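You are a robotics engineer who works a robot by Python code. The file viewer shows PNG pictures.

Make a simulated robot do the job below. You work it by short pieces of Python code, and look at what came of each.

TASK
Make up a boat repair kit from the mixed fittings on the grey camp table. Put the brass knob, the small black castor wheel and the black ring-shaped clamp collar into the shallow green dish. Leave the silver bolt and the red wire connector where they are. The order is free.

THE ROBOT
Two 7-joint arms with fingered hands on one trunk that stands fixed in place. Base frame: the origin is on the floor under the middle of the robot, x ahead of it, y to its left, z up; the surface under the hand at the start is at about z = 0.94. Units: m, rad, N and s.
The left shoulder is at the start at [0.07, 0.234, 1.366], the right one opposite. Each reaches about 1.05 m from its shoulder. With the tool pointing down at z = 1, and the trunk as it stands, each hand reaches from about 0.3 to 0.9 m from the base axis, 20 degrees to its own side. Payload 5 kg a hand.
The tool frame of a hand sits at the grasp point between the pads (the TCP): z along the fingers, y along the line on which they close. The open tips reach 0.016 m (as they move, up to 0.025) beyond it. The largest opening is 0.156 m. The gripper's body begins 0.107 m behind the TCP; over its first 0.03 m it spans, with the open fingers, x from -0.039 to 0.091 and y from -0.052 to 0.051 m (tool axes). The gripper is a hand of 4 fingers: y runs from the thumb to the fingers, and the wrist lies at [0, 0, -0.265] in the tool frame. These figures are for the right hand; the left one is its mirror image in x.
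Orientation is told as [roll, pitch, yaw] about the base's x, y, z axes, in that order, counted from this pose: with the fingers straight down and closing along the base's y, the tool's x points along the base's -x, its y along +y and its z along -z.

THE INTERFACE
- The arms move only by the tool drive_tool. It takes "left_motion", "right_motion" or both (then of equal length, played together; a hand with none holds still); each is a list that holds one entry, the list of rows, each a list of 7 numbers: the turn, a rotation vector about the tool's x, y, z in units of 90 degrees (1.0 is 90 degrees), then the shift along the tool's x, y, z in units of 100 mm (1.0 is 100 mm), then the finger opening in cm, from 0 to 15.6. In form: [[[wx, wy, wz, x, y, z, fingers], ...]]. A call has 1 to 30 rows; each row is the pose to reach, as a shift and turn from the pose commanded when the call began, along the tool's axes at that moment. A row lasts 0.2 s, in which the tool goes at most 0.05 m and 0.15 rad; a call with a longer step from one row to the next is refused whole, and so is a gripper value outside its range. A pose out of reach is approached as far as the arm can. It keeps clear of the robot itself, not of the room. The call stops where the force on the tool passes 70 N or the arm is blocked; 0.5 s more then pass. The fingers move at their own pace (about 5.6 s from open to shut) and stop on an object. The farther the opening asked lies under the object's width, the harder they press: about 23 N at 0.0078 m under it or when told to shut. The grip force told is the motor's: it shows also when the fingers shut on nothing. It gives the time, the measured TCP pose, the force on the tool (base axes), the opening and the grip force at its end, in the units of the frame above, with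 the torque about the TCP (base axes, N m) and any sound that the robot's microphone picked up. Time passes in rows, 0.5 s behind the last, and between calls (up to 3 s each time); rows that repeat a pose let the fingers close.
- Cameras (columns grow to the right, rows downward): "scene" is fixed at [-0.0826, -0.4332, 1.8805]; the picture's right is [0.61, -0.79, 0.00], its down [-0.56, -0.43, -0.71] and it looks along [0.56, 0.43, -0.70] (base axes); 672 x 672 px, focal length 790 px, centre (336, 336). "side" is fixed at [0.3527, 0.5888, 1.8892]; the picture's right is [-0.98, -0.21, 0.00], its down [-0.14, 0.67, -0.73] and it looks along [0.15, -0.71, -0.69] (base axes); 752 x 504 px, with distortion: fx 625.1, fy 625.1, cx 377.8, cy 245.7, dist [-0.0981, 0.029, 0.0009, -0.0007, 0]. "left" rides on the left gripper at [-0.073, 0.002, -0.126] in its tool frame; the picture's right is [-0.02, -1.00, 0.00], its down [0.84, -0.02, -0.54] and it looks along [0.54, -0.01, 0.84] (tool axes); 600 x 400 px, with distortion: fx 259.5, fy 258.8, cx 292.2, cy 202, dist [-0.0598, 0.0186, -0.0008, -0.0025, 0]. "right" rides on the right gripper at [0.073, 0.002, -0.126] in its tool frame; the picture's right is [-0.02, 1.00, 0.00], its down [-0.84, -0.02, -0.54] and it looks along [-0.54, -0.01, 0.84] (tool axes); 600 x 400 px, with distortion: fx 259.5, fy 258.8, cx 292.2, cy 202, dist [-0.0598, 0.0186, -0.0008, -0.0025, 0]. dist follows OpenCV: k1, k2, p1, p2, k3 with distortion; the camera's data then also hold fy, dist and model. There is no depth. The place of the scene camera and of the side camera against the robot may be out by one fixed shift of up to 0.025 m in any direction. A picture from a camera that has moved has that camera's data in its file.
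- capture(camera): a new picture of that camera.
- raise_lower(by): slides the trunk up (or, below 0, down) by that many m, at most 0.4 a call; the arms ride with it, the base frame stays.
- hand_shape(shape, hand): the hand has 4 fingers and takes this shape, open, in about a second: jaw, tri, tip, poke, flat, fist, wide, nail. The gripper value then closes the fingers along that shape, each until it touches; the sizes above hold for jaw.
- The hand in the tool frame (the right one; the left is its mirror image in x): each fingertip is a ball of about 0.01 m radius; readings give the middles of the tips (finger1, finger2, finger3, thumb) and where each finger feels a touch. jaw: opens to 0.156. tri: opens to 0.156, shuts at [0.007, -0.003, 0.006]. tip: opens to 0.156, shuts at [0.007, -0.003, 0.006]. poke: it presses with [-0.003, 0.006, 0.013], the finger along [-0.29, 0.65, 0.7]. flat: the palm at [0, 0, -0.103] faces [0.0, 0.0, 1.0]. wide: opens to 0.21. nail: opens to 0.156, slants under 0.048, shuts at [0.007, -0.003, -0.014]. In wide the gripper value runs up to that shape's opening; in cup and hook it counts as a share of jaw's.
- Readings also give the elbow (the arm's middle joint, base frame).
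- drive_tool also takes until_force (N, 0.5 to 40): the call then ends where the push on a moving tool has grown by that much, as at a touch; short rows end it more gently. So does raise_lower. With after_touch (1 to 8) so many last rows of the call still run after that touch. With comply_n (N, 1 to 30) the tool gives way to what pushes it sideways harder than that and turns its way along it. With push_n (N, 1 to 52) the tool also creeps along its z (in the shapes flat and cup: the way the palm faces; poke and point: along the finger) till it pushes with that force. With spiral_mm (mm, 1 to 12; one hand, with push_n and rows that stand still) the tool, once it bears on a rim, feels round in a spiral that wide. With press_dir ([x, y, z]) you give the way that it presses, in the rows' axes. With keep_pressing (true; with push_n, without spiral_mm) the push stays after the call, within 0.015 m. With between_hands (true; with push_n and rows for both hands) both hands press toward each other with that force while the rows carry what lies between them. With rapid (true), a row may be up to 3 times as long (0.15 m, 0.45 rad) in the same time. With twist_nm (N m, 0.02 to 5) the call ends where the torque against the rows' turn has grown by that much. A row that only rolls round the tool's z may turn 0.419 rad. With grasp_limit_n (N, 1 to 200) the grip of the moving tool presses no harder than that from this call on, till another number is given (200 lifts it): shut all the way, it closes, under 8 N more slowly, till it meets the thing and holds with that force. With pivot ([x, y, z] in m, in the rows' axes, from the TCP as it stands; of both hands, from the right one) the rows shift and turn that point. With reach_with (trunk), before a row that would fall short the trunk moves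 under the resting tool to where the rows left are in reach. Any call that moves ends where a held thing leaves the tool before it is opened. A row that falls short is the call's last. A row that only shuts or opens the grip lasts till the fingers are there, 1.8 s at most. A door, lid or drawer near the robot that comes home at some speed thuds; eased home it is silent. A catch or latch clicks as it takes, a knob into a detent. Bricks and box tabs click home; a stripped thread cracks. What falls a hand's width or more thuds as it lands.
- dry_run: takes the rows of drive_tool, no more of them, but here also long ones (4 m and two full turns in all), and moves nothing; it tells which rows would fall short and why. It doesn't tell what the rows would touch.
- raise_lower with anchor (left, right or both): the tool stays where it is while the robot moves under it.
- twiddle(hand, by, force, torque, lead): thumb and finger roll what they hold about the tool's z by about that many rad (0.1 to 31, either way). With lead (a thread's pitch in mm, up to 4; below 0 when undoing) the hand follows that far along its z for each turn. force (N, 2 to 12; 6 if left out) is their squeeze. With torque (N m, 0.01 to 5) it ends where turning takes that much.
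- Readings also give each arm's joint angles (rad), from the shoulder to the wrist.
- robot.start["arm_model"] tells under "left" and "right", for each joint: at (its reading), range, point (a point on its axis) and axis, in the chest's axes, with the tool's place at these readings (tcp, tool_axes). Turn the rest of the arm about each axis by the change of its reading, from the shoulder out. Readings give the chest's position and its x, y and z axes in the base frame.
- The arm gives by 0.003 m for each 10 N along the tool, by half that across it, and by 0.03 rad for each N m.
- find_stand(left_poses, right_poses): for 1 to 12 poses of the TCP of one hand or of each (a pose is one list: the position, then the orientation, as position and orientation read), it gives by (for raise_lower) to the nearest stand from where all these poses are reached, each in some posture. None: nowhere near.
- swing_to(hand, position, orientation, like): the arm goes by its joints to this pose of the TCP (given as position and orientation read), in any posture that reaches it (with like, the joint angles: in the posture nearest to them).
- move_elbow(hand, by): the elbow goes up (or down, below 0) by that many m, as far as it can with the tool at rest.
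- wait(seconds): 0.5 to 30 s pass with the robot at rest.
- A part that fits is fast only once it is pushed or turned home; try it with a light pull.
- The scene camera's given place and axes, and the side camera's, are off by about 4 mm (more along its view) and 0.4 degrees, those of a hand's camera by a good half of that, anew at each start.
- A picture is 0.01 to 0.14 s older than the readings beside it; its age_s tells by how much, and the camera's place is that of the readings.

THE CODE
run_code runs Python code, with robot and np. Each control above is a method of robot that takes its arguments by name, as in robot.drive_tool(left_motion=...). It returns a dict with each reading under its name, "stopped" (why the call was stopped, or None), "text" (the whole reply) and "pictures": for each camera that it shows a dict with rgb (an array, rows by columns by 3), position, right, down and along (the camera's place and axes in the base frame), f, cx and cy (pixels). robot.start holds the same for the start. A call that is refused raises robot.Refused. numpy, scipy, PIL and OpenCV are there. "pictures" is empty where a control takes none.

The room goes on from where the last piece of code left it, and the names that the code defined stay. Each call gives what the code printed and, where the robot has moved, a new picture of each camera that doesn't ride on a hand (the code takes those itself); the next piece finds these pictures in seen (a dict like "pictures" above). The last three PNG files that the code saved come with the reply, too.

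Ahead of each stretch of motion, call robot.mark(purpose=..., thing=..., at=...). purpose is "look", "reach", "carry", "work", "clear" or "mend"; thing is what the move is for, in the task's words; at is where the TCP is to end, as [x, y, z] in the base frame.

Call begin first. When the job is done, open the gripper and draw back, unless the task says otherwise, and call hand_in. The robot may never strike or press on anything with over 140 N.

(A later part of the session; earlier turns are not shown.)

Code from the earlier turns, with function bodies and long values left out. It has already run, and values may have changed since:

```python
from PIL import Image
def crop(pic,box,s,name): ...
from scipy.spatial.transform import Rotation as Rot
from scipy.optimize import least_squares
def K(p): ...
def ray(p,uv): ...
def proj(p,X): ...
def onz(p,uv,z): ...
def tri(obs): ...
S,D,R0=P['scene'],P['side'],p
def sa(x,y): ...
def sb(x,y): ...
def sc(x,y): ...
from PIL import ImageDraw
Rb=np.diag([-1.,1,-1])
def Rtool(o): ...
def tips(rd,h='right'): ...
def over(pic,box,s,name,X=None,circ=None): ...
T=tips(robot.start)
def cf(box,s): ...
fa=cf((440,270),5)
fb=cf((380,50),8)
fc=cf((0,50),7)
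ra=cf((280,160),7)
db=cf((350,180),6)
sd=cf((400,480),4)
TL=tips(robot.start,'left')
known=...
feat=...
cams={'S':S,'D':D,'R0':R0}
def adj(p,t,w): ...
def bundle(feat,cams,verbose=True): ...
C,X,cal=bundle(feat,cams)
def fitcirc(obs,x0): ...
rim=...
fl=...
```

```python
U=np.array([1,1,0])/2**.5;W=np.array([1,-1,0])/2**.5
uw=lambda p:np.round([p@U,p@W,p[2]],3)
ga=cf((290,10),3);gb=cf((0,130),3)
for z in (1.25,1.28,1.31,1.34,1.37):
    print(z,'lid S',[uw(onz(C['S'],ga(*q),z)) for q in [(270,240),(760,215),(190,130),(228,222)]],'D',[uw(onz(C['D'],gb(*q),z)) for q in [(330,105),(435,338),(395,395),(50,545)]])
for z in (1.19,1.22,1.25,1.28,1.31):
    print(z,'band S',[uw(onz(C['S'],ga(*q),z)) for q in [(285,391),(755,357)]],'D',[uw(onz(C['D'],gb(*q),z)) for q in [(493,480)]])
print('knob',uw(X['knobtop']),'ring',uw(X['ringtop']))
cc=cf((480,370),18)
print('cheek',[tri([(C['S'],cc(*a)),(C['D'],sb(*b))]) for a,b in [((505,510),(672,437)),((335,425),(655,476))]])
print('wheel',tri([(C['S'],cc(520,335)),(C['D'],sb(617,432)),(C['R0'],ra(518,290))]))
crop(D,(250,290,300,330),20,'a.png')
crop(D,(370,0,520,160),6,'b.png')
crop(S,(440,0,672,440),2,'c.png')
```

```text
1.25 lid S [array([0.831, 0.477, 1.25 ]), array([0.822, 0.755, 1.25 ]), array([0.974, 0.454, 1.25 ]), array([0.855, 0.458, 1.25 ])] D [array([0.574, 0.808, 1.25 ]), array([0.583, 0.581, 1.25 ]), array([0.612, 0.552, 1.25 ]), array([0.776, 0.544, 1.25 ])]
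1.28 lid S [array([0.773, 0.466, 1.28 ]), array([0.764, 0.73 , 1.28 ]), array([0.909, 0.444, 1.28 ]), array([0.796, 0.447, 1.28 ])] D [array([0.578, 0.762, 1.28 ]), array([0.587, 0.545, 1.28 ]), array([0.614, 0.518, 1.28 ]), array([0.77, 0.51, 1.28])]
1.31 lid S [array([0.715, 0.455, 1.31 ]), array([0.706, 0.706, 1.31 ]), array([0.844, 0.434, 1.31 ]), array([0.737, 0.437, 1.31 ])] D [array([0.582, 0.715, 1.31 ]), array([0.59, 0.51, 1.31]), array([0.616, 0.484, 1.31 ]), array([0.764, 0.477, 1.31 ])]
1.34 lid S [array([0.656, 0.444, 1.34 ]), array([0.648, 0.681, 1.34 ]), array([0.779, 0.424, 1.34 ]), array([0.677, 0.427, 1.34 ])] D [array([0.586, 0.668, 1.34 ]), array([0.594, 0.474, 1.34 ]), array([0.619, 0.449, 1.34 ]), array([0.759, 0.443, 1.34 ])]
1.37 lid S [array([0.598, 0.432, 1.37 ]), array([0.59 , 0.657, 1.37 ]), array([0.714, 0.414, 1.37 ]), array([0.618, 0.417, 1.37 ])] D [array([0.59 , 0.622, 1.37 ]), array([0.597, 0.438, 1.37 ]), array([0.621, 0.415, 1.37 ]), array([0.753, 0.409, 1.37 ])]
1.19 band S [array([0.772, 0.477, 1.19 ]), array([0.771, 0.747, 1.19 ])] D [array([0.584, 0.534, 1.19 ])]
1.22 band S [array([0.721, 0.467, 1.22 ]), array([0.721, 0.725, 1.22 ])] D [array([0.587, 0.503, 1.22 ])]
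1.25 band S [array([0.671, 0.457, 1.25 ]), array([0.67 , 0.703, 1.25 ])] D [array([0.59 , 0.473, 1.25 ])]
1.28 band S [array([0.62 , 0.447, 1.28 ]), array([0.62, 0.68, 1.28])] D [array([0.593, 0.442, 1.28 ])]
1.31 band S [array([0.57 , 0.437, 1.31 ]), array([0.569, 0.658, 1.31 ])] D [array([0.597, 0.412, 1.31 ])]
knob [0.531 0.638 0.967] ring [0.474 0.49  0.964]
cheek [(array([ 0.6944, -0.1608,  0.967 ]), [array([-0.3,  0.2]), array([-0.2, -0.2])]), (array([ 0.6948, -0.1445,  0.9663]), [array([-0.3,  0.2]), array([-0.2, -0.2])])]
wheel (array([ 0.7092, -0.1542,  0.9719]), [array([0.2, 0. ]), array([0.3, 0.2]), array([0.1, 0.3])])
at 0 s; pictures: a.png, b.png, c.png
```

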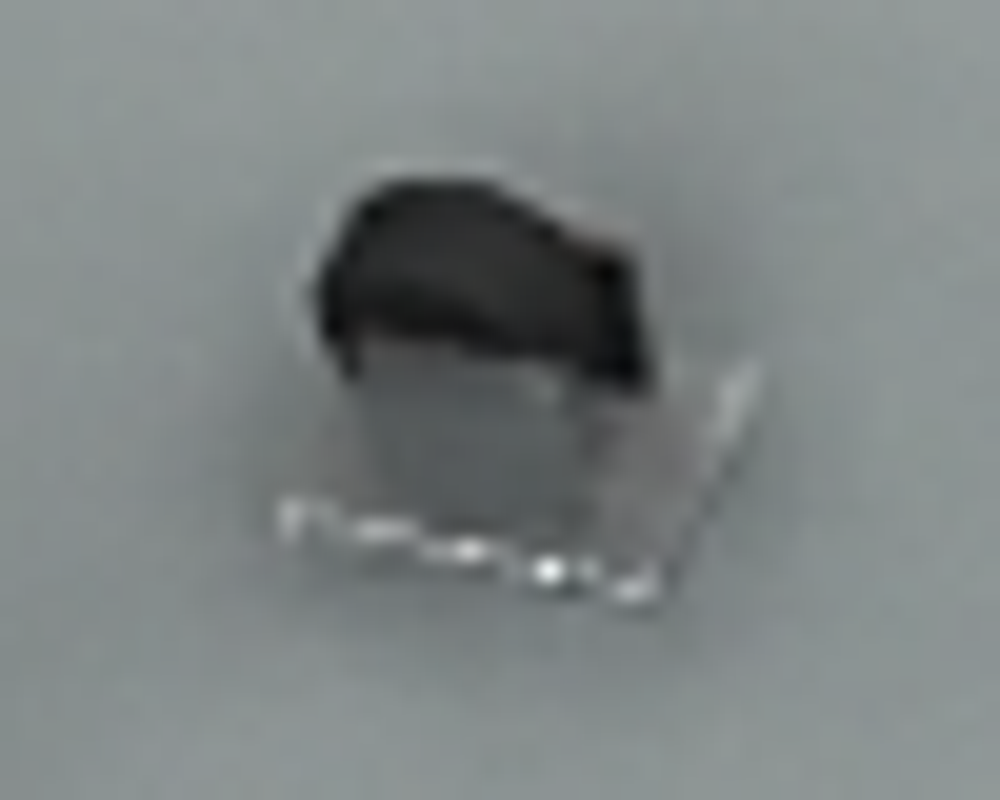

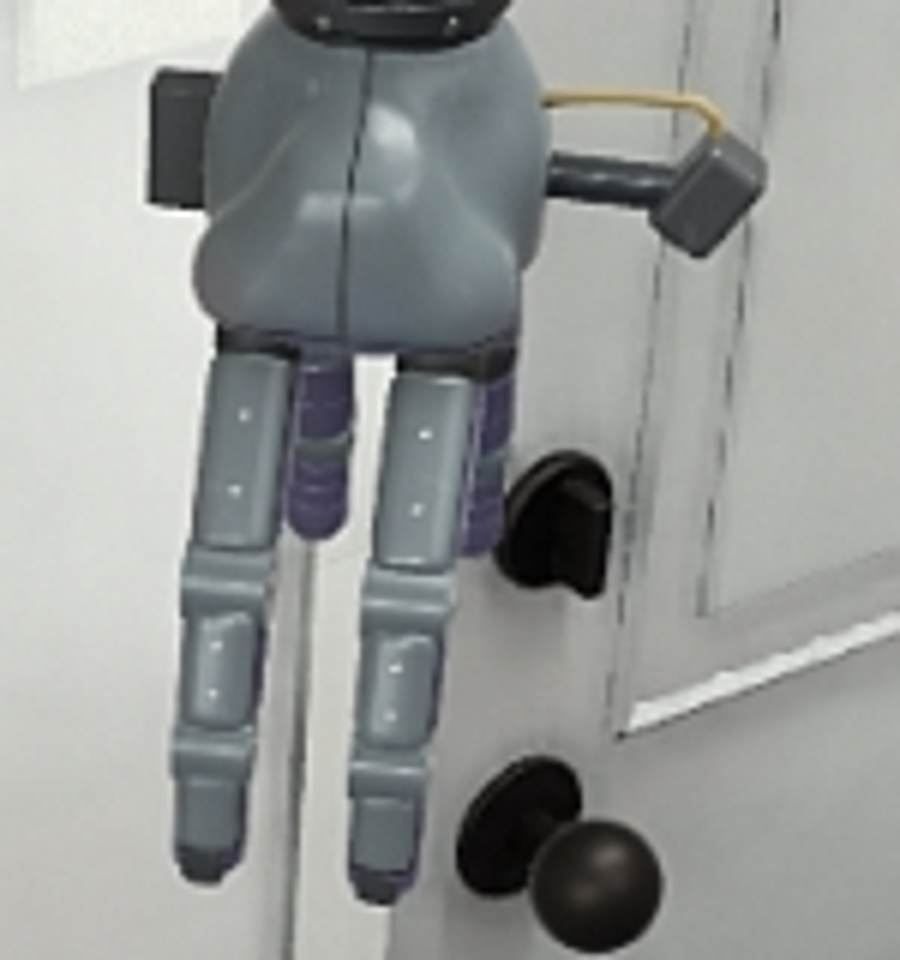

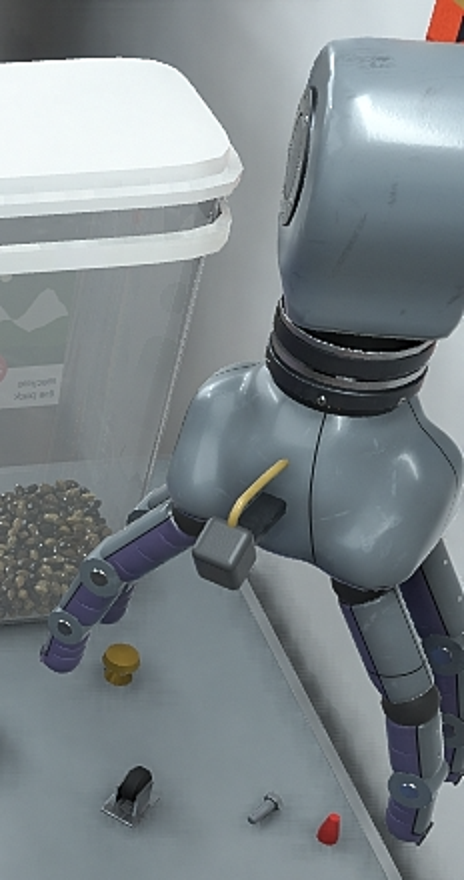

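```python
robot.mark(purpose='reach',thing='black ring-shaped clamp collar',at=[0.686,-0.006,0.962])
rd=robot.hand_shape(shape='tip',hand='right')
print(rd['text'])
d=np.radians
print(robot.find_stand(right_poses=[[.686,-.006,.962,0,0,d(30)],[.83,-.07,.965,0,d(-15),d(45)],[.713,-.15,.965,0,0,d(-3)],[.44,-.36,1.035,0,d(-15),d(45)],[.44,-.36,1.035,0,0,0]]))
p=robot.capture(camera='right')['pictures']['right']
over(p,(0,0,600,400),2,'a.png',tips(rd),.01)
```

```text
time: 0.9
left_position: [0.4726, 0.4631, 1.3338]
left_orientation: [0.002, 0.002, -0.001]
left_ft_force: [-0.7, -0.3, 0.0]
left_ft_torque: [-0.01, -0.01, -0.01]
left_width: 0.1561
left_finger_force: 0.0
left_shape: jaw
left_fingertips: [[-0.0223, 0.0879, 0.0064], [0.0222, 0.0878, 0.0055], [0.0219, -0.0881, 0.0057], [-0.0214, -0.0878, 0.0065]]
left_joint angles: [0.271, 2.251, -0.237, 1.749, -0.909, 1.545, -1.58]
left_elbow: [0.0415, 0.5123, 1.5832]
right_position: [0.4499, -0.2907, 1.3486]
right_orientation: [0.001, 0.001, -0.002]
right_ft_force: [-0.2, 0.5, 0.1]
right_ft_torque: [0.01, -0.02, 0.0]
right_width: 0.1556
right_finger_force: 0.1
right_shape: tip
right_fingertips: [[0.0223, 0.0868, 0.0058], [-0.0218, 0.0873, 0.006], [-0.0219, -0.0873, 0.006], [0.0216, -0.0871, 0.0056]]
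right_joint angles: [0.07, 2.213, 0.253, 1.967, -0.86, 1.587, 2.037]
right_elbow: [0.0856, -0.5137, 1.584]
trunk travel left (down, up): [-0.752, 0.188]
chest position: [0.0051, -0.0087, 1.3705]
chest axes: [[1.0, 0.0003, -0.004], [-0.0002, 1.0, 0.0061], [0.004, -0.0061, 1.0]]
{'stopped': None, 'text': 'by: -0.1', 'by': -0.1, 'pictures': {}}
at 1 s; pictures: scene, side, a.png
```

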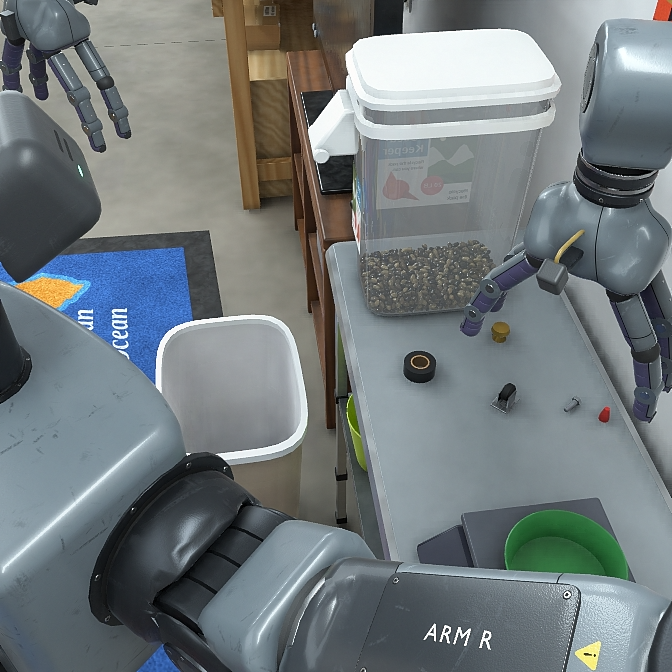

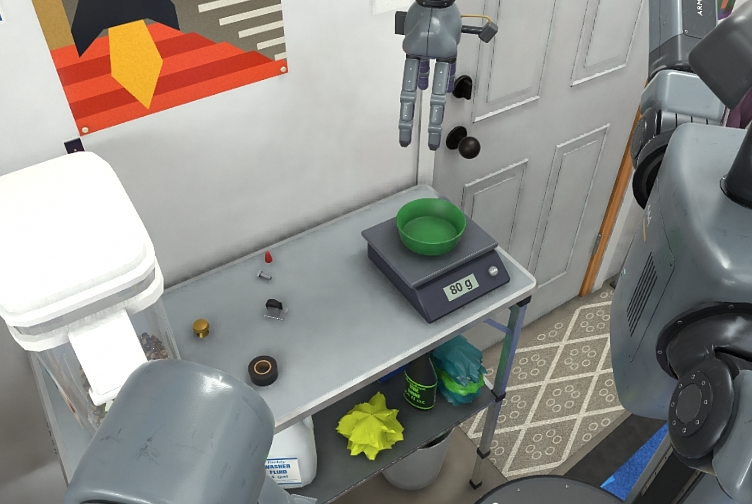

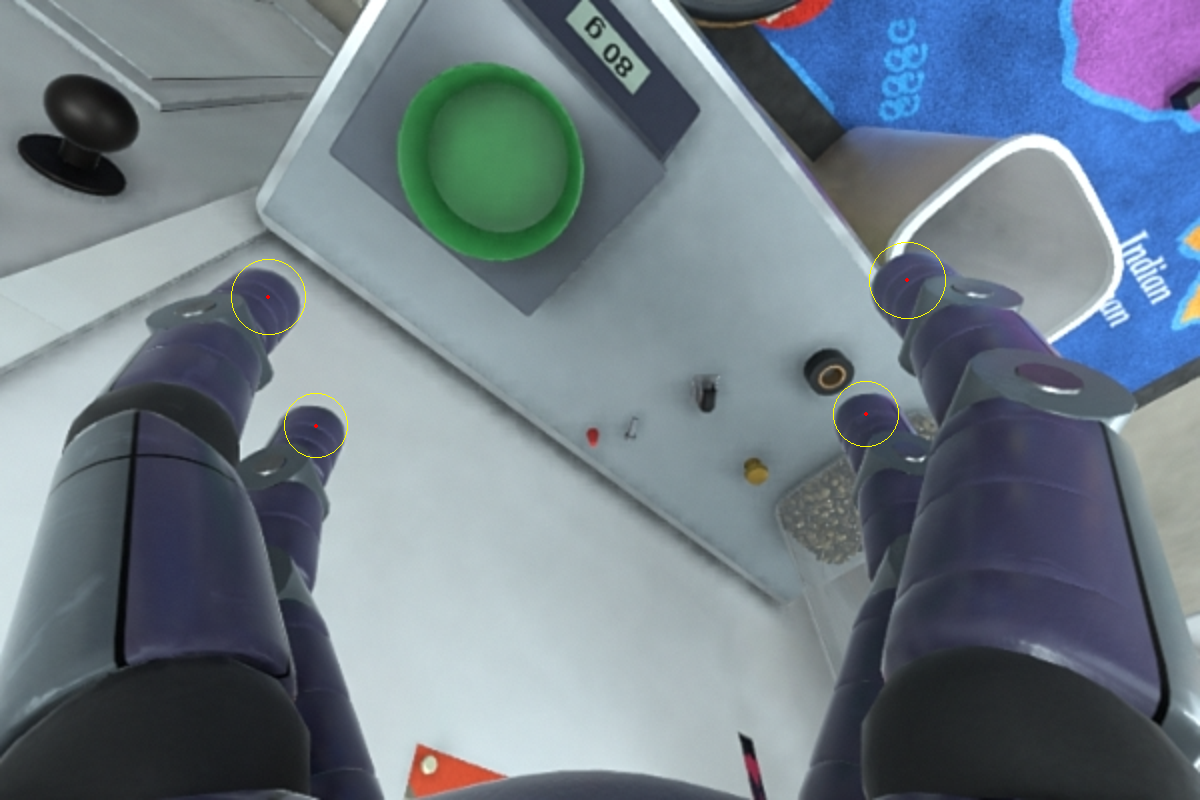

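```python
from scipy.spatial.transform import Slerp
from scipy.interpolate import BSpline
cmd={'p':np.array([0.45,-0.2906,1.3485]),'R':Rtool([0,0,0]),'g':.156}
def RR(yaw,lean=0,roll=0): return Rtool([d(roll),d(-lean),d(yaw)])
def row(p,R,g):
    w=Rot.from_matrix(cmd['R'].T@R).as_rotvec()/(np.pi/2)
    t=cmd['R'].T@(np.array(p)-cmd['p'])/.1
    return [float(a) for a in (*w,*t,g*100)]
for nm,ps in {'ring':[.686,-.006,.962,0,0,d(30)],'knob15':[.83,-.07,.965,0,d(-15),d(45)],'knob25':[.83,-.07,.965,0,d(-25),d(45)],'knob25/30':[.83,-.07,.965,0,d(-25),d(30)],'castor':[.713,-.15,.965,0,0,d(-3)],'dish':[.44,-.36,1.035,0,d(-15),d(45)]}.items():
    print(nm,robot.find_stand(right_poses=[ps])['text'],'|',robot.dry_run(right_motion=[[row(ps[:3],Rtool(ps[3:]),.08)]])['text'])
print(RR(45,15))
```

```text
ring by: -0.1 | right hand would fall short: row 1 (row 1: joint 1, 2 at its end (1 is at the shoulder); short by 0.159 m and 0.157 rad; another posture of the arm reaches the last pose; with reach_with the robot looks for a place from which the rows are in reach)
right fingertips at the last pose, as now bent (base frame): [[0.624, 0.059, 0.957], [0.662, 0.081, 0.957], [0.749, -0.07, 0.957], [0.711, -0.092, 0.957]]
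knob15 by: -0.1 | right hand would fall short: row 1 (row 1: joint 1, 2 at its end (1 is at the shoulder); short by 0.166 m and 0.244 rad; another posture of the arm reaches the last pose; with reach_with the robot looks for a place from which the rows are in reach)
right fingertips at the last pose, as now bent (base frame): [[0.755, -0.022, 0.954], [0.785, 0.008, 0.966], [0.908, -0.115, 0.966], [0.878, -0.145, 0.954]]
knob25 by: -0.1 | right hand would fall short: row 1 (row 1: joint 1, 2 at its end (1 is at the shoulder); short by 0.132 m and 0.209 rad; another posture of the arm reaches the last pose; with reach_with the robot looks for a place from which the rows are in reach)
right fingertips at the last pose, as now bent (base frame): [[0.756, -0.02, 0.951], [0.785, 0.008, 0.97], [0.908, -0.115, 0.97], [0.879, -0.143, 0.951]]
knob25/30 by: -0.1 | right hand would fall short: row 1 (row 1: joint 1, 2 at its end (1 is at the shoulder); short by 0.134 m and 0.14 rad; another posture of the arm reaches the last pose; with reach_with the robot looks for a place from which the rows are in reach)
right fingertips at the last pose, as now bent (base frame): [[0.772, -0.003, 0.951], [0.806, 0.017, 0.97], [0.893, -0.134, 0.97], [0.859, -0.154, 0.951]]
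castor by: -0.1 | right hand would fall short: row 1 (row 1: joint 1, 2 at its end (1 is at the shoulder); short by 0.08 m and 0.0 rad; another posture of the arm reaches the last pose; with reach_with the robot looks for a place from which the rows are in reach)
right fingertips at the last pose, as now bent (base frame): [[0.696, -0.061, 0.96], [0.74, -0.064, 0.96], [0.73, -0.238, 0.96], [0.686, -0.235, 0.96]]
dish by: 0.0 | every row is in reach
right fingertips at the last pose, as now bent (base frame): [[0.364, -0.312, 1.024], [0.394, -0.282, 1.035], [0.517, -0.405, 1.035], [0.487, -0.435, 1.024]]
[[-0.683  -0.7071  0.183 ]
 [-0.683   0.7071  0.183 ]
 [-0.2588  0.     -0.9659]]
at 1 s; pictures: scene, side
```

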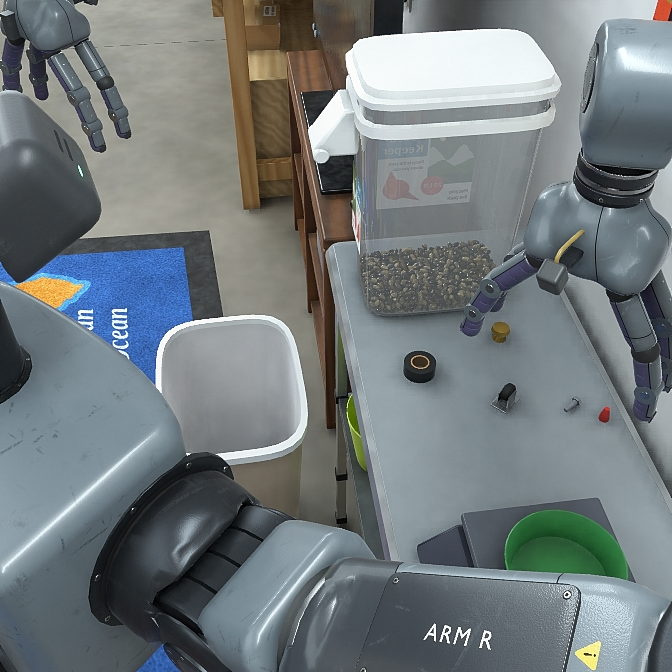

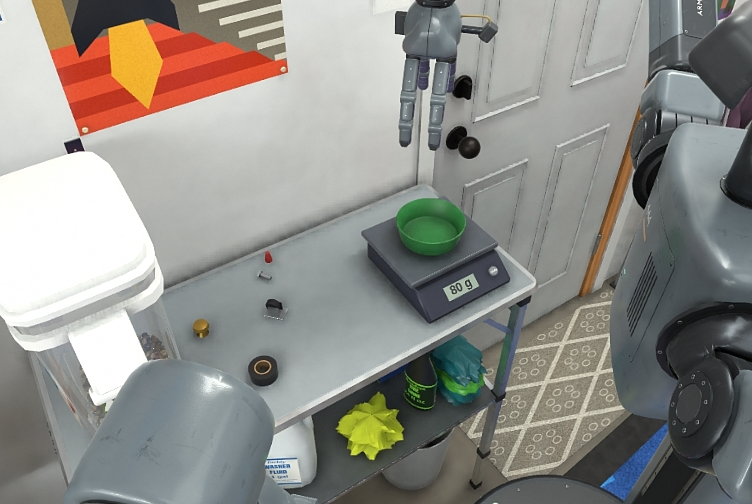

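```python
AM=robot.start['arm_model']['right']
at=np.array(AM['at']);rng=np.array(AM['range']);PT=np.array(AM['point']);AX=np.array(AM['axis'])
CA=np.array(rd['chest axes']).T;CP=np.array(rd['chest position'])
def fk(q,dz=0):
    Rm=np.eye(3);t=np.zeros(3);pts=[]
    for i in range(7):
        pts.append(Rm@PT[i]+t)
        Ri=Rot.from_rotvec(AX[i]/np.linalg.norm(AX[i])*(q[i]-at[i])).as_matrix()
        t=Rm@(PT[i]-Ri@PT[i])+t;Rm=Rm@Ri
    f=lambda x:CA@x+CP+[0,0,dz]
    return f(Rm@np.array(AM['tcp'])+t),CA@Rm@np.array(AM['tool_axes']).T,[f(x) for x in pts]
q0=np.array(rd['right_joint angles'])
print(fk(q0)[:2],fk(q0)[2][3])
def ik(p,R,q,dz):
    def res(x):
        a,b,_=fk(x,dz)
        return np.concatenate([(a-p)*100,Rot.from_matrix(b.T@R).as_rotvec()*30,(x-q)*.3])
    s=least_squares(res,np.clip(q,rng[:,0]+.011,rng[:,1]-.011),bounds=(rng[:,0]+.01,rng[:,1]-.01));return s.x,np.linalg.norm(s.fun[:6])
def follow(q,p1,R1,dz,n=10):
    p0,R0_,_=fk(q,dz);sl=Slerp([0,1],Rot.from_matrix([R0_,R1]));e=0
    for s in np.linspace(0,1,n+1)[1:]:
        q,er=ik(p0+(np.array(p1)-p0)*s,sl(s).as_matrix(),q,dz);e=max(e,er)
    return q,e
for dz in (-.1,-.2,-.25,-.3):
    q=q0;print(dz)
    for nm,pp,R in [('ring',[.686,-.006,.962],RR(30)),('dish',[.44,-.36,1.035],RR(30)),('knob',[.83,-.07,.965],RR(45,15)),('dish',[.44,-.36,1.035],RR(45,15)),('castor',[.713,-.15,.965],RR(-3)),('dish',[.44,-.36,1.035],RR(0)),('up',[.44,-.36,1.2],RR(0))]:
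        q,e=follow(q,pp,R,dz);print(' ',nm,np.round(q,2),round(e,3),fk(q,dz)[2][3])
```

```text
(array([ 0.445 , -0.2835,  1.3483]), array([[-1.    ,  0.0022,  0.0013],
       [ 0.0021,  1.    , -0.0025],
       [-0.0014, -0.0025, -1.    ]])) [ 0.0863 -0.5103  1.5848]
-0.1
  ring [-1.14  2.56  0.94  1.56 -1.17  1.04  1.83] 8.867 [ 0.3574 -0.4059  1.3764]
  dish [-0.7   1.49  0.81  2.11 -1.57  1.69  1.53] 0.001 [ 0.0848 -0.5861  1.2488]
  knob [-1.14  2.56  0.79  1.34 -0.94  0.76  1.22] 9.08 [ 0.3574 -0.4087  1.3721]
  dish [-0.61  1.16  0.81  2.18 -1.64  1.65  1.12] 0.003 [ 0.0213 -0.566   1.1566]
  castor [-1.14  2.56  0.83  1.34 -1.07  1.14  2.15] 2.883 [ 0.3574 -0.408   1.3731]
  dish [-0.58  1.48  0.7   2.11 -1.58  1.7   2.05] 0.002 [ 0.0853 -0.5858  1.2439]
  up [-0.43  1.66  0.86  1.97 -1.31  1.93  2.07] 0.0 [ 0.1131 -0.5815  1.3093]
-0.2
  ring [-1.14  2.56  1.13  1.48 -1.18  1.26  1.83] 7.145 [ 0.3568 -0.4034  1.2818]
  dish [-0.78  1.57  1.1   2.05 -1.42  1.85  1.55] 0.001 [ 0.1019 -0.5852  1.1774]
  knob [-1.14  2.56  0.97  1.24 -1.02  0.99  1.26] 7.094 [ 0.3574 -0.4055  1.2773]
  dish [-0.63  1.33  1.02  2.13 -1.44  1.75  1.2 ] 0.001 [ 0.0496 -0.5817  1.1091]
  castor [-1.14  2.56  1.03  1.25 -1.14  1.4   2.15] 1.181 [ 0.3572 -0.4046  1.2789]
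  dish [-0.71  1.57  1.03  2.05 -1.42  1.85  2.07] 0.001 [ 0.1019 -0.5852  1.1775]
  up [-0.22  1.85  0.76  1.81 -1.14  2.    2.04] 0.004 [ 0.1188 -0.5652  1.2774]
-0.25
  ring [-1.14  2.56  1.22  1.45 -1.19  1.37  1.83] 6.857 [ 0.3562 -0.4024  1.2346]
  dish [-0.82  1.63  1.23  1.99 -1.35  1.93  1.56] 0.001 [ 0.1146 -0.5829  1.1433]
  knob [-1.14  2.56  1.07  1.2  -1.06  1.09  1.27] 6.71 [ 0.3571 -0.4041  1.2301]
  dish [-0.66  1.41  1.14  2.07 -1.35  1.8   1.22] 0.001 [ 0.0644 -0.5856  1.0867]
  castor [-1.14  2.56  1.14  1.2  -1.17  1.51  2.15] 0.943 [ 0.3568 -0.4033  1.2321]
  dish [-0.76  1.63  1.18  1.99 -1.35  1.93  2.08] 0.001 [ 0.1141 -0.5829  1.1444]
  up [-0.08  1.99  0.63  1.71 -1.03  2.    1.98] 0.007 [ 0.1091 -0.5468  1.2745]
-0.3
  ring [-1.14  2.56  1.31  1.41 -1.21  1.47  1.83] 6.944 [ 0.3555 -0.4016  1.1875]
  dish [-0.67  1.7   1.17  1.92 -1.29  2.    1.56] 0.009 [ 0.1259 -0.5787  1.1164]
  knob [-1.14  2.56  1.17  1.16 -1.1   1.19  1.27] 6.714 [ 0.3566 -0.4029  1.1832]
  dish [-0.7   1.5   1.26  2.   -1.27  1.86  1.25] 0.001 [ 0.0806 -0.5867  1.0635]
  castor [-1.14  2.56  1.25  1.16 -1.21  1.62  2.15] 1.113 [ 0.356  -0.4021  1.1855]
  dish [-0.67  1.7   1.17  1.92 -1.29  2.    2.08] 0.008 [ 0.1259 -0.5787  1.1164]
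  up [ 0.01  2.15  0.52  1.59 -0.92  2.    1.89] 0.007 [ 0.0963 -0.5195  1.2716]
at 1 s; pictures: none, as the robot has not moved
```

```python
for dz in (0,-.1):
  for seed in ([.7,.6,-.7,1.3,-1.9,1.5,1.6],[.8,.9,-1.2,1.3,-1.6,1.5,1.6],[.9,.5,-1.3,1.3,-1.6,1.5,1.6]):
    q=np.array(seed)
    for i in range(3): q,e=ik(np.array([.66,-.03,1.09]),RR(30),q,dz)
    print(dz,np.round(q,2),e,fk(q,dz)[2][3])
    print('  path',[np.round(fk(q0+(q-q0)*s,dz)[0],2).tolist()+[round(float(np.degrees(np.arccos(-fk(q0+(q-q0)*s,dz)[1][2,2].clip(-1,1)))))] for s in (.2,.4,.6,.8)])
    for nm,pp,R in [('ring',[.686,-.006,.962],RR(30)),('over',[.44,-.36,1.11],RR(30)),('dish',[.44,-.36,1.035],RR(30)),('knob',[.83,-.07,.965],RR(45,15)),('dish',[.44,-.36,1.035],RR(45,15)),('castor',[.713,-.15,.965],RR(-3)),('dish',[.44,-.36,1.035],RR(0)),('up',[.44,-.36,1.2],RR(0))]:
        q,e=follow(q,pp,R,dz);print('   ',nm,np.round(q,2),round(e,3),fk(q,dz)[2][3])
```

```text
0 [ 1.12  0.35 -0.91  1.32 -2.13  1.9   1.78] 3.2471368551487333e-10 [ 0.3836 -0.3304  1.2364]
  path [[0.49, -0.39, 1.32, 10], [0.53, -0.41, 1.23, 17], [0.59, -0.34, 1.13, 19], [0.64, -0.19, 1.09, 14]]
    ring [ 1.03  0.26 -0.98  1.11 -2.23  1.67  1.7 ] 0.0 [ 0.3765 -0.2966  1.2028]
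    over [ 0.68  1.67 -0.69  2.11 -1.51  1.53  1.53] 0.003 [ 0.0814 -0.5857  1.3919]
    dish [ 0.6   1.63 -0.78  2.09 -1.62  1.39  1.54] 0.0 [ 0.0898 -0.5861  1.378 ]
    knob [ 1.14  0.24 -0.94  0.69 -2.11  1.32  1.09] 0.004 [ 0.3942 -0.2919  1.2396]
    dish [ 0.64  1.89 -0.98  2.17 -1.39  0.94  1.07] 0.003 [ 0.0337 -0.5761  1.4445]
    castor [ 1.06  0.52 -1.03  1.14 -2.08  1.62  2.11] 0.003 [ 0.3576 -0.3827  1.2259]
    dish [ 0.75  1.63 -0.93  2.09 -1.63  1.4   2.06] 0.001 [ 0.0891 -0.5862  1.3742]
    up [ 0.94  1.61 -0.71  2.08 -1.44  1.76  2.06] 0.0 [ 0.0907 -0.5859  1.3816]
0 [ 1.32  0.44 -1.23  1.3  -1.85  1.73  1.85] 3.732121167676848e-10 [ 0.3938 -0.3552  1.2959]
  path [[0.49, -0.38, 1.32, 13], [0.54, -0.4, 1.23, 21], [0.6, -0.31, 1.14, 24], [0.64, -0.17, 1.1, 17]]
    ring [ 1.21  0.32 -1.3   1.08 -1.94  1.54  1.77] 0.0 [ 0.3944 -0.3134  1.2524]
    over [ 1.15  1.64 -1.14  2.11 -1.54  1.57  1.53] 0.001 [ 0.0815 -0.5865  1.3758]
    dish [ 1.06  1.62 -1.24  2.09 -1.64  1.41  1.53] 0.0 [ 0.088  -0.5864  1.3683]
    knob [ 1.25  0.28 -1.24  0.68 -1.83  1.24  1.12] 0.004 [ 0.4016 -0.3016  1.2663]
    dish [ 1.01  1.84 -1.29  2.16 -1.47  1.04  1.09] 0.003 [ 0.0222 -0.5812  1.4069]
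    castor [ 1.22  0.56 -1.3   1.12 -1.87  1.51  2.15] 0.002 [ 0.3676 -0.3941  1.265 ]
    dish [ 1.09  1.62 -1.26  2.09 -1.64  1.41  2.06] 0.001 [ 0.0879 -0.5864  1.3679]
    up [ 1.28  1.6  -1.05  2.08 -1.45  1.77  2.06] 0.0 [ 0.092  -0.586   1.3766]
0 [ 1.35  0.45 -1.27  1.3  -1.82  1.71  1.85] 6.33631144655446e-11 [ 0.3946 -0.357   1.3031]
  path [[0.49, -0.38, 1.32, 13], [0.54, -0.39, 1.23, 22], [0.6, -0.31, 1.14, 25], [0.64, -0.16, 1.1, 18]]
    ring [ 1.23  0.32 -1.34  1.08 -1.91  1.52  1.78] 0.0 [ 0.3962 -0.3144  1.2584]
    over [ 1.2   1.64 -1.19  2.11 -1.54  1.57  1.53] 0.001 [ 0.0815 -0.5866  1.3746]
    dish [ 1.11  1.62 -1.28  2.09 -1.64  1.41  1.53] 0.0 [ 0.0878 -0.5864  1.3675]
    knob [ 1.26  0.28 -1.28  0.67 -1.8   1.23  1.12] 0.004 [ 0.4024 -0.3023  1.2695]
    dish [ 1.05  1.83 -1.33  2.16 -1.48  1.05  1.09] 0.003 [ 0.0211 -0.5815  1.4031]
    castor [ 1.23  0.56 -1.33  1.12 -1.85  1.5   2.16] 0.002 [ 0.3688 -0.3949  1.2699]
    dish [ 1.13  1.62 -1.3   2.09 -1.64  1.42  2.06] 0.001 [ 0.0878 -0.5864  1.3673]
    up [ 1.32  1.6  -1.09  2.08 -1.45  1.77  2.06] 0.0 [ 0.0921 -0.586   1.3761]
-0.1 [ 1.3   0.34 -0.92  1.28 -2.01  2.    1.8 ] 1.9708718448648154e-07 [ 0.4025 -0.3263  1.1927]
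  path [[0.48, -0.39, 1.23, 12], [0.53, -0.41, 1.16, 19], [0.59, -0.33, 1.09, 22], [0.65, -0.19, 1.07, 16]]
    ring [ 1.18  0.28 -1.01  1.16 -2.11  1.79  1.75] 0.0 [ 0.395  -0.3058  1.1492]
    over [ 0.89  1.6  -0.64  2.07 -1.43  1.78  1.54] 0.003 [ 0.0933 -0.5857  1.281 ]
    dish [ 0.8   1.66 -0.75  2.11 -1.49  1.59  1.53] 0.0 [ 0.0812 -0.5859  1.2886]
    knob [ 1.26  0.29 -0.96  0.79 -2.04  1.46  1.16] 0.003 [ 0.4036 -0.3075  1.1781]
    dish [ 0.88  1.94 -0.95  2.19 -1.28  1.18  1.07] 0.003 [ 0.0037 -0.5715  1.3448]
    castor [ 1.21  0.55 -1.06  1.19 -1.98  1.74  2.15] 0.003 [ 0.37   -0.3932  1.1707]
    dish [ 0.98  1.64 -0.91  2.11 -1.5   1.61  2.05] 0.001 [ 0.0817 -0.5863  1.2823]
    up [ 1.65  1.49 -1.18  1.97 -1.37  2.    2.09] 0.048 [ 0.1266 -0.5818  1.2831]
-0.1 [ 1.46  0.42 -1.19  1.27 -1.78  1.86  1.85] 5.500244934092992e-10 [ 0.4029 -0.3478  1.2411]
  path [[0.48, -0.38, 1.23, 14], [0.53, -0.39, 1.16, 23], [0.6, -0.31, 1.1, 26], [0.64, -0.16, 1.08, 19]]
    ring [ 1.33  0.34 -1.27  1.14 -1.87  1.67  1.8 ] 0.0 [ 0.4041 -0.3215  1.194 ]
    over [ 1.29  1.59 -1.04  2.07 -1.44  1.8   1.54] 0.001 [ 0.0946 -0.5858  1.2764]
    dish [ 1.21  1.63 -1.13  2.11 -1.51  1.62  1.53] 0.0 [ 0.0822 -0.5865  1.2762]
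    knob [ 1.36  0.33 -1.22  0.77 -1.81  1.38  1.18] 0.003 [ 0.4072 -0.3175  1.2047]
    dish [ 1.18  1.88 -1.19  2.19 -1.36  1.27  1.09] 0.002 [ 0.0031 -0.5781  1.3067]
    castor [ 1.34  0.59 -1.27  1.18 -1.81  1.65  2.18] 0.002 [ 0.3734 -0.4031  1.2044]
    dish [ 1.25  1.63 -1.18  2.11 -1.52  1.62  2.05] 0.001 [ 0.0823 -0.5865  1.2751]
    up [ 1.66  1.49 -1.19  1.97 -1.37  2.    2.09] 0.022 [ 0.1267 -0.5818  1.2835]
-0.1 [ 1.48  0.42 -1.22  1.27 -1.75  1.84  1.85] 2.1393572885061335e-10 [ 0.4027 -0.3497  1.2469]
  path [[0.48, -0.38, 1.23, 14], [0.53, -0.39, 1.16, 24], [0.6, -0.3, 1.1, 27], [0.64, -0.16, 1.08, 19]]
    ring [ 1.35  0.34 -1.3   1.14 -1.84  1.66  1.81] 0.0 [ 0.4049 -0.3227  1.1994]
    over [ 1.34  1.59 -1.08  2.07 -1.44  1.8   1.54] 0.001 [ 0.0947 -0.5858  1.2761]
    dish [ 1.25  1.63 -1.18  2.11 -1.52  1.62  1.53] 0.0 [ 0.0822 -0.5865  1.2752]
    knob [ 1.37  0.33 -1.25  0.77 -1.79  1.37  1.18] 0.003 [ 0.4076 -0.3183  1.208 ]
    dish [ 1.21  1.87 -1.22  2.19 -1.36  1.28  1.1 ] 0.002 [ 0.0032 -0.5786  1.3028]
    castor [ 1.36  0.59 -1.3   1.18 -1.79  1.64  2.18] 0.002 [ 0.3737 -0.4039  1.2087]
    dish [ 1.29  1.63 -1.21  2.11 -1.52  1.63  2.05] 0.001 [ 0.0823 -0.5865  1.2744]
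    up [ 1.67  1.49 -1.2   1.97 -1.37  2.    2.09] 0.019 [ 0.1267 -0.5818  1.2836]
at 1 s; pictures: none, as the robot has not moved
```

```python
a=tri([(C['D'],(283,69)),(C['R0'],sc(428,764))]);print('poster pin',a,uw(a[0]))
a=tri([(C['D'],(470,147)),(C['R0'],sc(90,110))]);print('door knob',a,uw(a[0]))
HP=np.array([[x,y,z] for x in(-.032,.032) for y in(-.097,.097) for z in(.016,-.04)]+[[x,y,-.265] for x in(-.05,.05) for y in(-.05,.05)]+[[.09,0,-.12]])
for nm,pp,R in [('ring',[.675,-.015,1.10],RR(30)),('ring hi',[.66,-.03,1.15],RR(30)),('castor',[.70,-.153,1.12],RR(-3))]:
  for seed in ([.5,.6,-.4,1.3,-2.1,1.6,1.6],[.7,.6,-.7,1.3,-1.9,1.5,1.6],[.8,.9,-1.2,1.3,-1.6,1.5,1.6]):
    q=np.array(seed)
    for i in range(3): q,e=ik(np.array(pp),R,q,0)
    wm=0;dev=0;zm=9;a0=fk(q0)[0];dv=(np.array(pp)-a0);dv/=np.linalg.norm(dv)
    for s in np.linspace(0,1,41):
        a,b,_=fk(q0+(q-q0)*s);H=a+HP@b.T
        wm=max(wm,(H@W).max());zm=min(zm,H[:,2].min());dev=max(dev,np.linalg.norm(np.cross(a-a0,dv)))
    print(nm,np.round(q,2),'w',round(wm,3),'zmin',round(zm,3),'dev',round(dev,3))
```

```text
poster pin (array([ 0.7291, -0.3933,  1.3374]), [array([-0. , -0.3]), array([ 0.2, -0.4])]) [0.237 0.794 1.337]
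door knob (array([ 0.3882, -0.6687,  1.03  ]), [array([-0.2, -0. ]), array([-0.3, -0.5])]) [-0.198  0.747  1.03 ]
ring [ 1.05  0.21 -0.71  1.26 -2.35  1.99  1.69] w 0.799 zmin 1.046 dev 0.232
ring [ 1.16  0.3  -0.92  1.23 -2.14  1.89  1.76] w 0.801 zmin 1.05 dev 0.217
ring [ 1.36  0.38 -1.24  1.21 -1.85  1.73  1.83] w 0.801 zmin 1.055 dev 0.196
ring hi [ 1.18  0.32 -0.84  1.31 -2.13  2.    1.77] w 0.788 zmin 1.092 dev 0.203
ring hi [ 1.2   0.34 -0.89  1.31 -2.09  1.98  1.79] w 0.788 zmin 1.093 dev 0.2
ring hi [ 1.4   0.43 -1.2   1.29 -1.81  1.81  1.85] w 0.789 zmin 1.099 dev 0.179
castor [ 1.06  0.44 -0.66  1.28 -2.27  2.    2.09] w 0.805 zmin 1.084 dev 0.211
castor [ 1.13  0.5  -0.78  1.27 -2.15  1.94  2.13] w 0.806 zmin 1.084 dev 0.205
castor [ 1.34  0.61 -1.16  1.25 -1.84  1.77  2.2 ] w 0.806 zmin 1.081 dev 0.186
at 1 s; pictures: none, as the robot has not moved
```

```python
for pp,R in [([.52,-.10,1.17],RR(25)),([.55,-.10,1.17],RR(25)),([.55,-.14,1.19],RR(20)),([.50,-.17,1.2],RR(15)),([.56,-.06,1.16],RR(30))]:
  for seed in ([1.2,.6,-1.0,1.7,-1.9,1.7,1.6],[1.3,.6,-1.3,1.7,-1.6,1.5,1.6]):
    q=np.array(seed)
    for i in range(3): q,e=ik(np.array(pp),R,q,0)
    wm=0;dev=0;zm=9;a0=fk(q0)[0];dv=(np.array(pp)-a0);dv/=np.linalg.norm(dv);tl=0
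    for s in np.linspace(0,1,41):
        a,b,_=fk(q0+(q-q0)*s);H=a+HP@b.T;tl=max(tl,np.degrees(np.arccos(min(1,-b[2,2]))))
        wm=max(wm,(H@W).max());zm=min(zm,H[:,2].min());dev=max(dev,np.linalg.norm(np.cross(a-a0,dv)))
    print(pp,np.round(q,2),'w',round(wm,3),'zmin',round(zm,3),'dev',round(dev,3),'tilt',round(tl))
```

```text
[0.52, -0.1, 1.17] [ 1.19  0.73 -0.97  1.85 -1.77  1.96  2.13] w 0.692 zmin 1.138 dev 0.126 tilt 15
[0.52, -0.1, 1.17] [ 1.45  0.82 -1.28  1.85 -1.6   1.79  2.15] w 0.695 zmin 1.144 dev 0.112 tilt 19
[0.55, -0.1, 1.17] [ 1.21  0.7  -0.98  1.76 -1.8   1.96  2.07] w 0.709 zmin 1.135 dev 0.134 tilt 16
[0.55, -0.1, 1.17] [ 1.46  0.78 -1.28  1.75 -1.61  1.79  2.09] w 0.712 zmin 1.141 dev 0.121 tilt 20
[0.55, -0.14, 1.19] [ 1.21  0.78 -0.94  1.78 -1.76  1.98  2.1 ] w 0.706 zmin 1.156 dev 0.127 tilt 14
[0.55, -0.14, 1.19] [ 1.47  0.87 -1.25  1.77 -1.59  1.82  2.12] w 0.709 zmin 1.159 dev 0.117 tilt 18
[0.5, -0.17, 1.2] [ 1.18  0.93 -0.89  1.94 -1.67  1.99  2.23] w 0.674 zmin 1.172 dev 0.109 tilt 12
[0.5, -0.17, 1.2] [ 1.46  1.01 -1.22  1.94 -1.53  1.83  2.23] w 0.678 zmin 1.174 dev 0.102 tilt 15
[0.56, -0.06, 1.16] [ 1.22  0.59 -1.01  1.69 -1.83  1.95  2.01] w 0.721 zmin 1.121 dev 0.144 tilt 18
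[0.56, -0.06, 1.16] [ 1.46  0.67 -1.31  1.68 -1.63  1.77  2.04] w 0.723 zmin 1.129 dev 0.128 tilt 22
at 1 s; pictures: none, as the robot has not moved
```

```python
def show(r):
    print('stop',r['stopped'],'t',r['time'])
    for k in('position','orientation','ft_force','ft_torque','width','finger_force','fingertips','joint angles','elbow'): print(' ',k,r['right_'+k])
    for l in r['text'].split('\n'):
        if not l.startswith(('left_','time','chest','trunk')) and not any(l.startswith('right_'+k+':') for k in('position','orientation','ft_force','ft_torque','width','finger_force','fingertips','joint angles','elbow','shape')): print(' >',l)
q=np.array([1.35,.74,-1.15,1.75,-1.7,1.87,2.08])
q,e=ik(np.array([.55,-.10,1.17]),RR(25),q,0)
robot.mark(purpose='reach',thing='black ring-shaped clamp collar',at=[0.686,-0.006,0.962])
rd=robot.swing_to(hand='right',position=[.55,-.10,1.17],orientation=[0,0,float(d(25))],like=[float(a) for a in q])
show(rd)
cmd.update(p=np.array([.55,-.10,1.17]),R=RR(25))
print(robot.dry_run(right_motion=[[row([.68,-.01,1.04],RR(30),.08),row([.686,-.006,.962],RR(30),.08)]])['text'])
```

```text
stop None t 6.8
  position [0.5511, -0.0994, 1.1692]
  orientation [0.001, 0.0, 0.435]
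  ft_force [0.1, -0.8, 0.7]
  ft_torque [0.03, 0.03, 0.02]
  width 0.1556
  finger_force 0.1
  fingertips [[0.0223, 0.0868, 0.0058], [-0.0218, 0.0873, 0.006], [-0.0219, -0.0873, 0.006], [0.0216, -0.0871, 0.0056]]
  joint angles [1.326, 0.731, -1.133, 1.766, -1.707, 1.873, 2.11]
  elbow [0.3483, -0.4422, 1.3116]
every row is in reach
right fingertips at the last pose, as now bent (base frame): [[0.623, 0.058, 0.956], [0.662, 0.08, 0.956], [0.749, -0.07, 0.956], [0.71, -0.092, 0.956]]
at 7 s; pictures: scene, side
```

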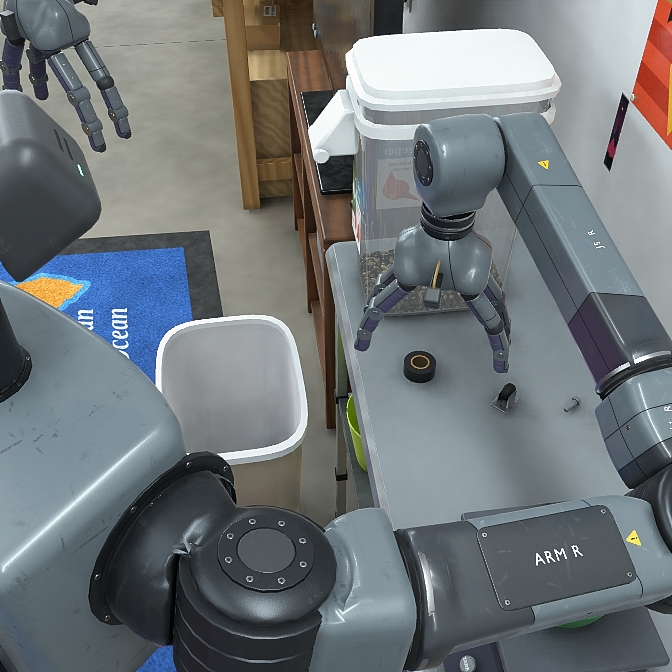

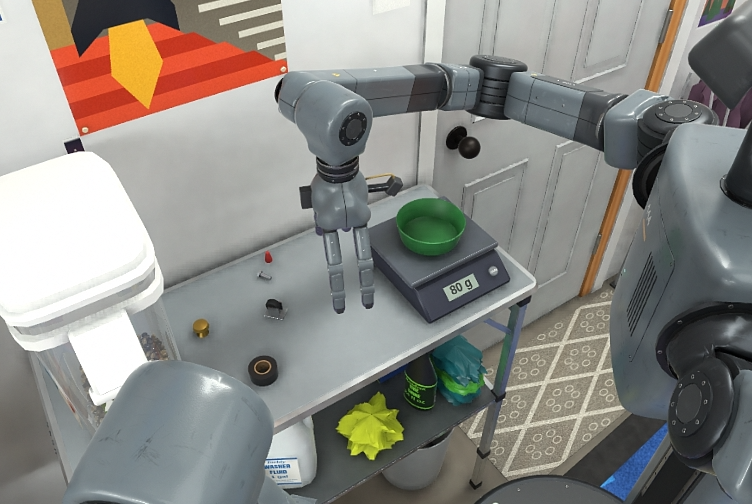

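```python
R1=robot.capture(camera='right')['pictures']['right']
def hc(p):
    M=np.stack([p['right'],p['down'],p['along']],1);return adj(p,M@cal[15:18],M@cal[18:21])
def fixed(n):
    q=dict(C['S' if n=='scene' else 'D']);q['rgb']=robot.capture(camera=n)['pictures'][n]['rgb'];return q
over(hc(R1),(130,190,400,330),5,'a.png',np.array(list(X.values())[:6]))
qq=np.array(rd['right_joint angles']);pts_=fk(qq)[2]
over(fixed('scene'),(400,90,620,300),4,'b.png',np.array(pts_[4:]))
over(fixed('side'),(260,50,460,200),5,'c.png',np.array(pts_[4:]))
print(pts_)
```

```text
[array([ 0.0697, -0.1573,  1.366 ]), array([ 0.0698, -0.2339,  1.366 ]), array([ 0.146 , -0.3043,  1.347 ]), array([ 0.3463, -0.4463,  1.3113]), array([ 0.4464, -0.3565,  1.347 ]), array([ 0.5444, -0.091 ,  1.4314]), array([ 0.5444, -0.0912,  1.3765])]
at 7 s; pictures: a.png, b.png, c.png
```

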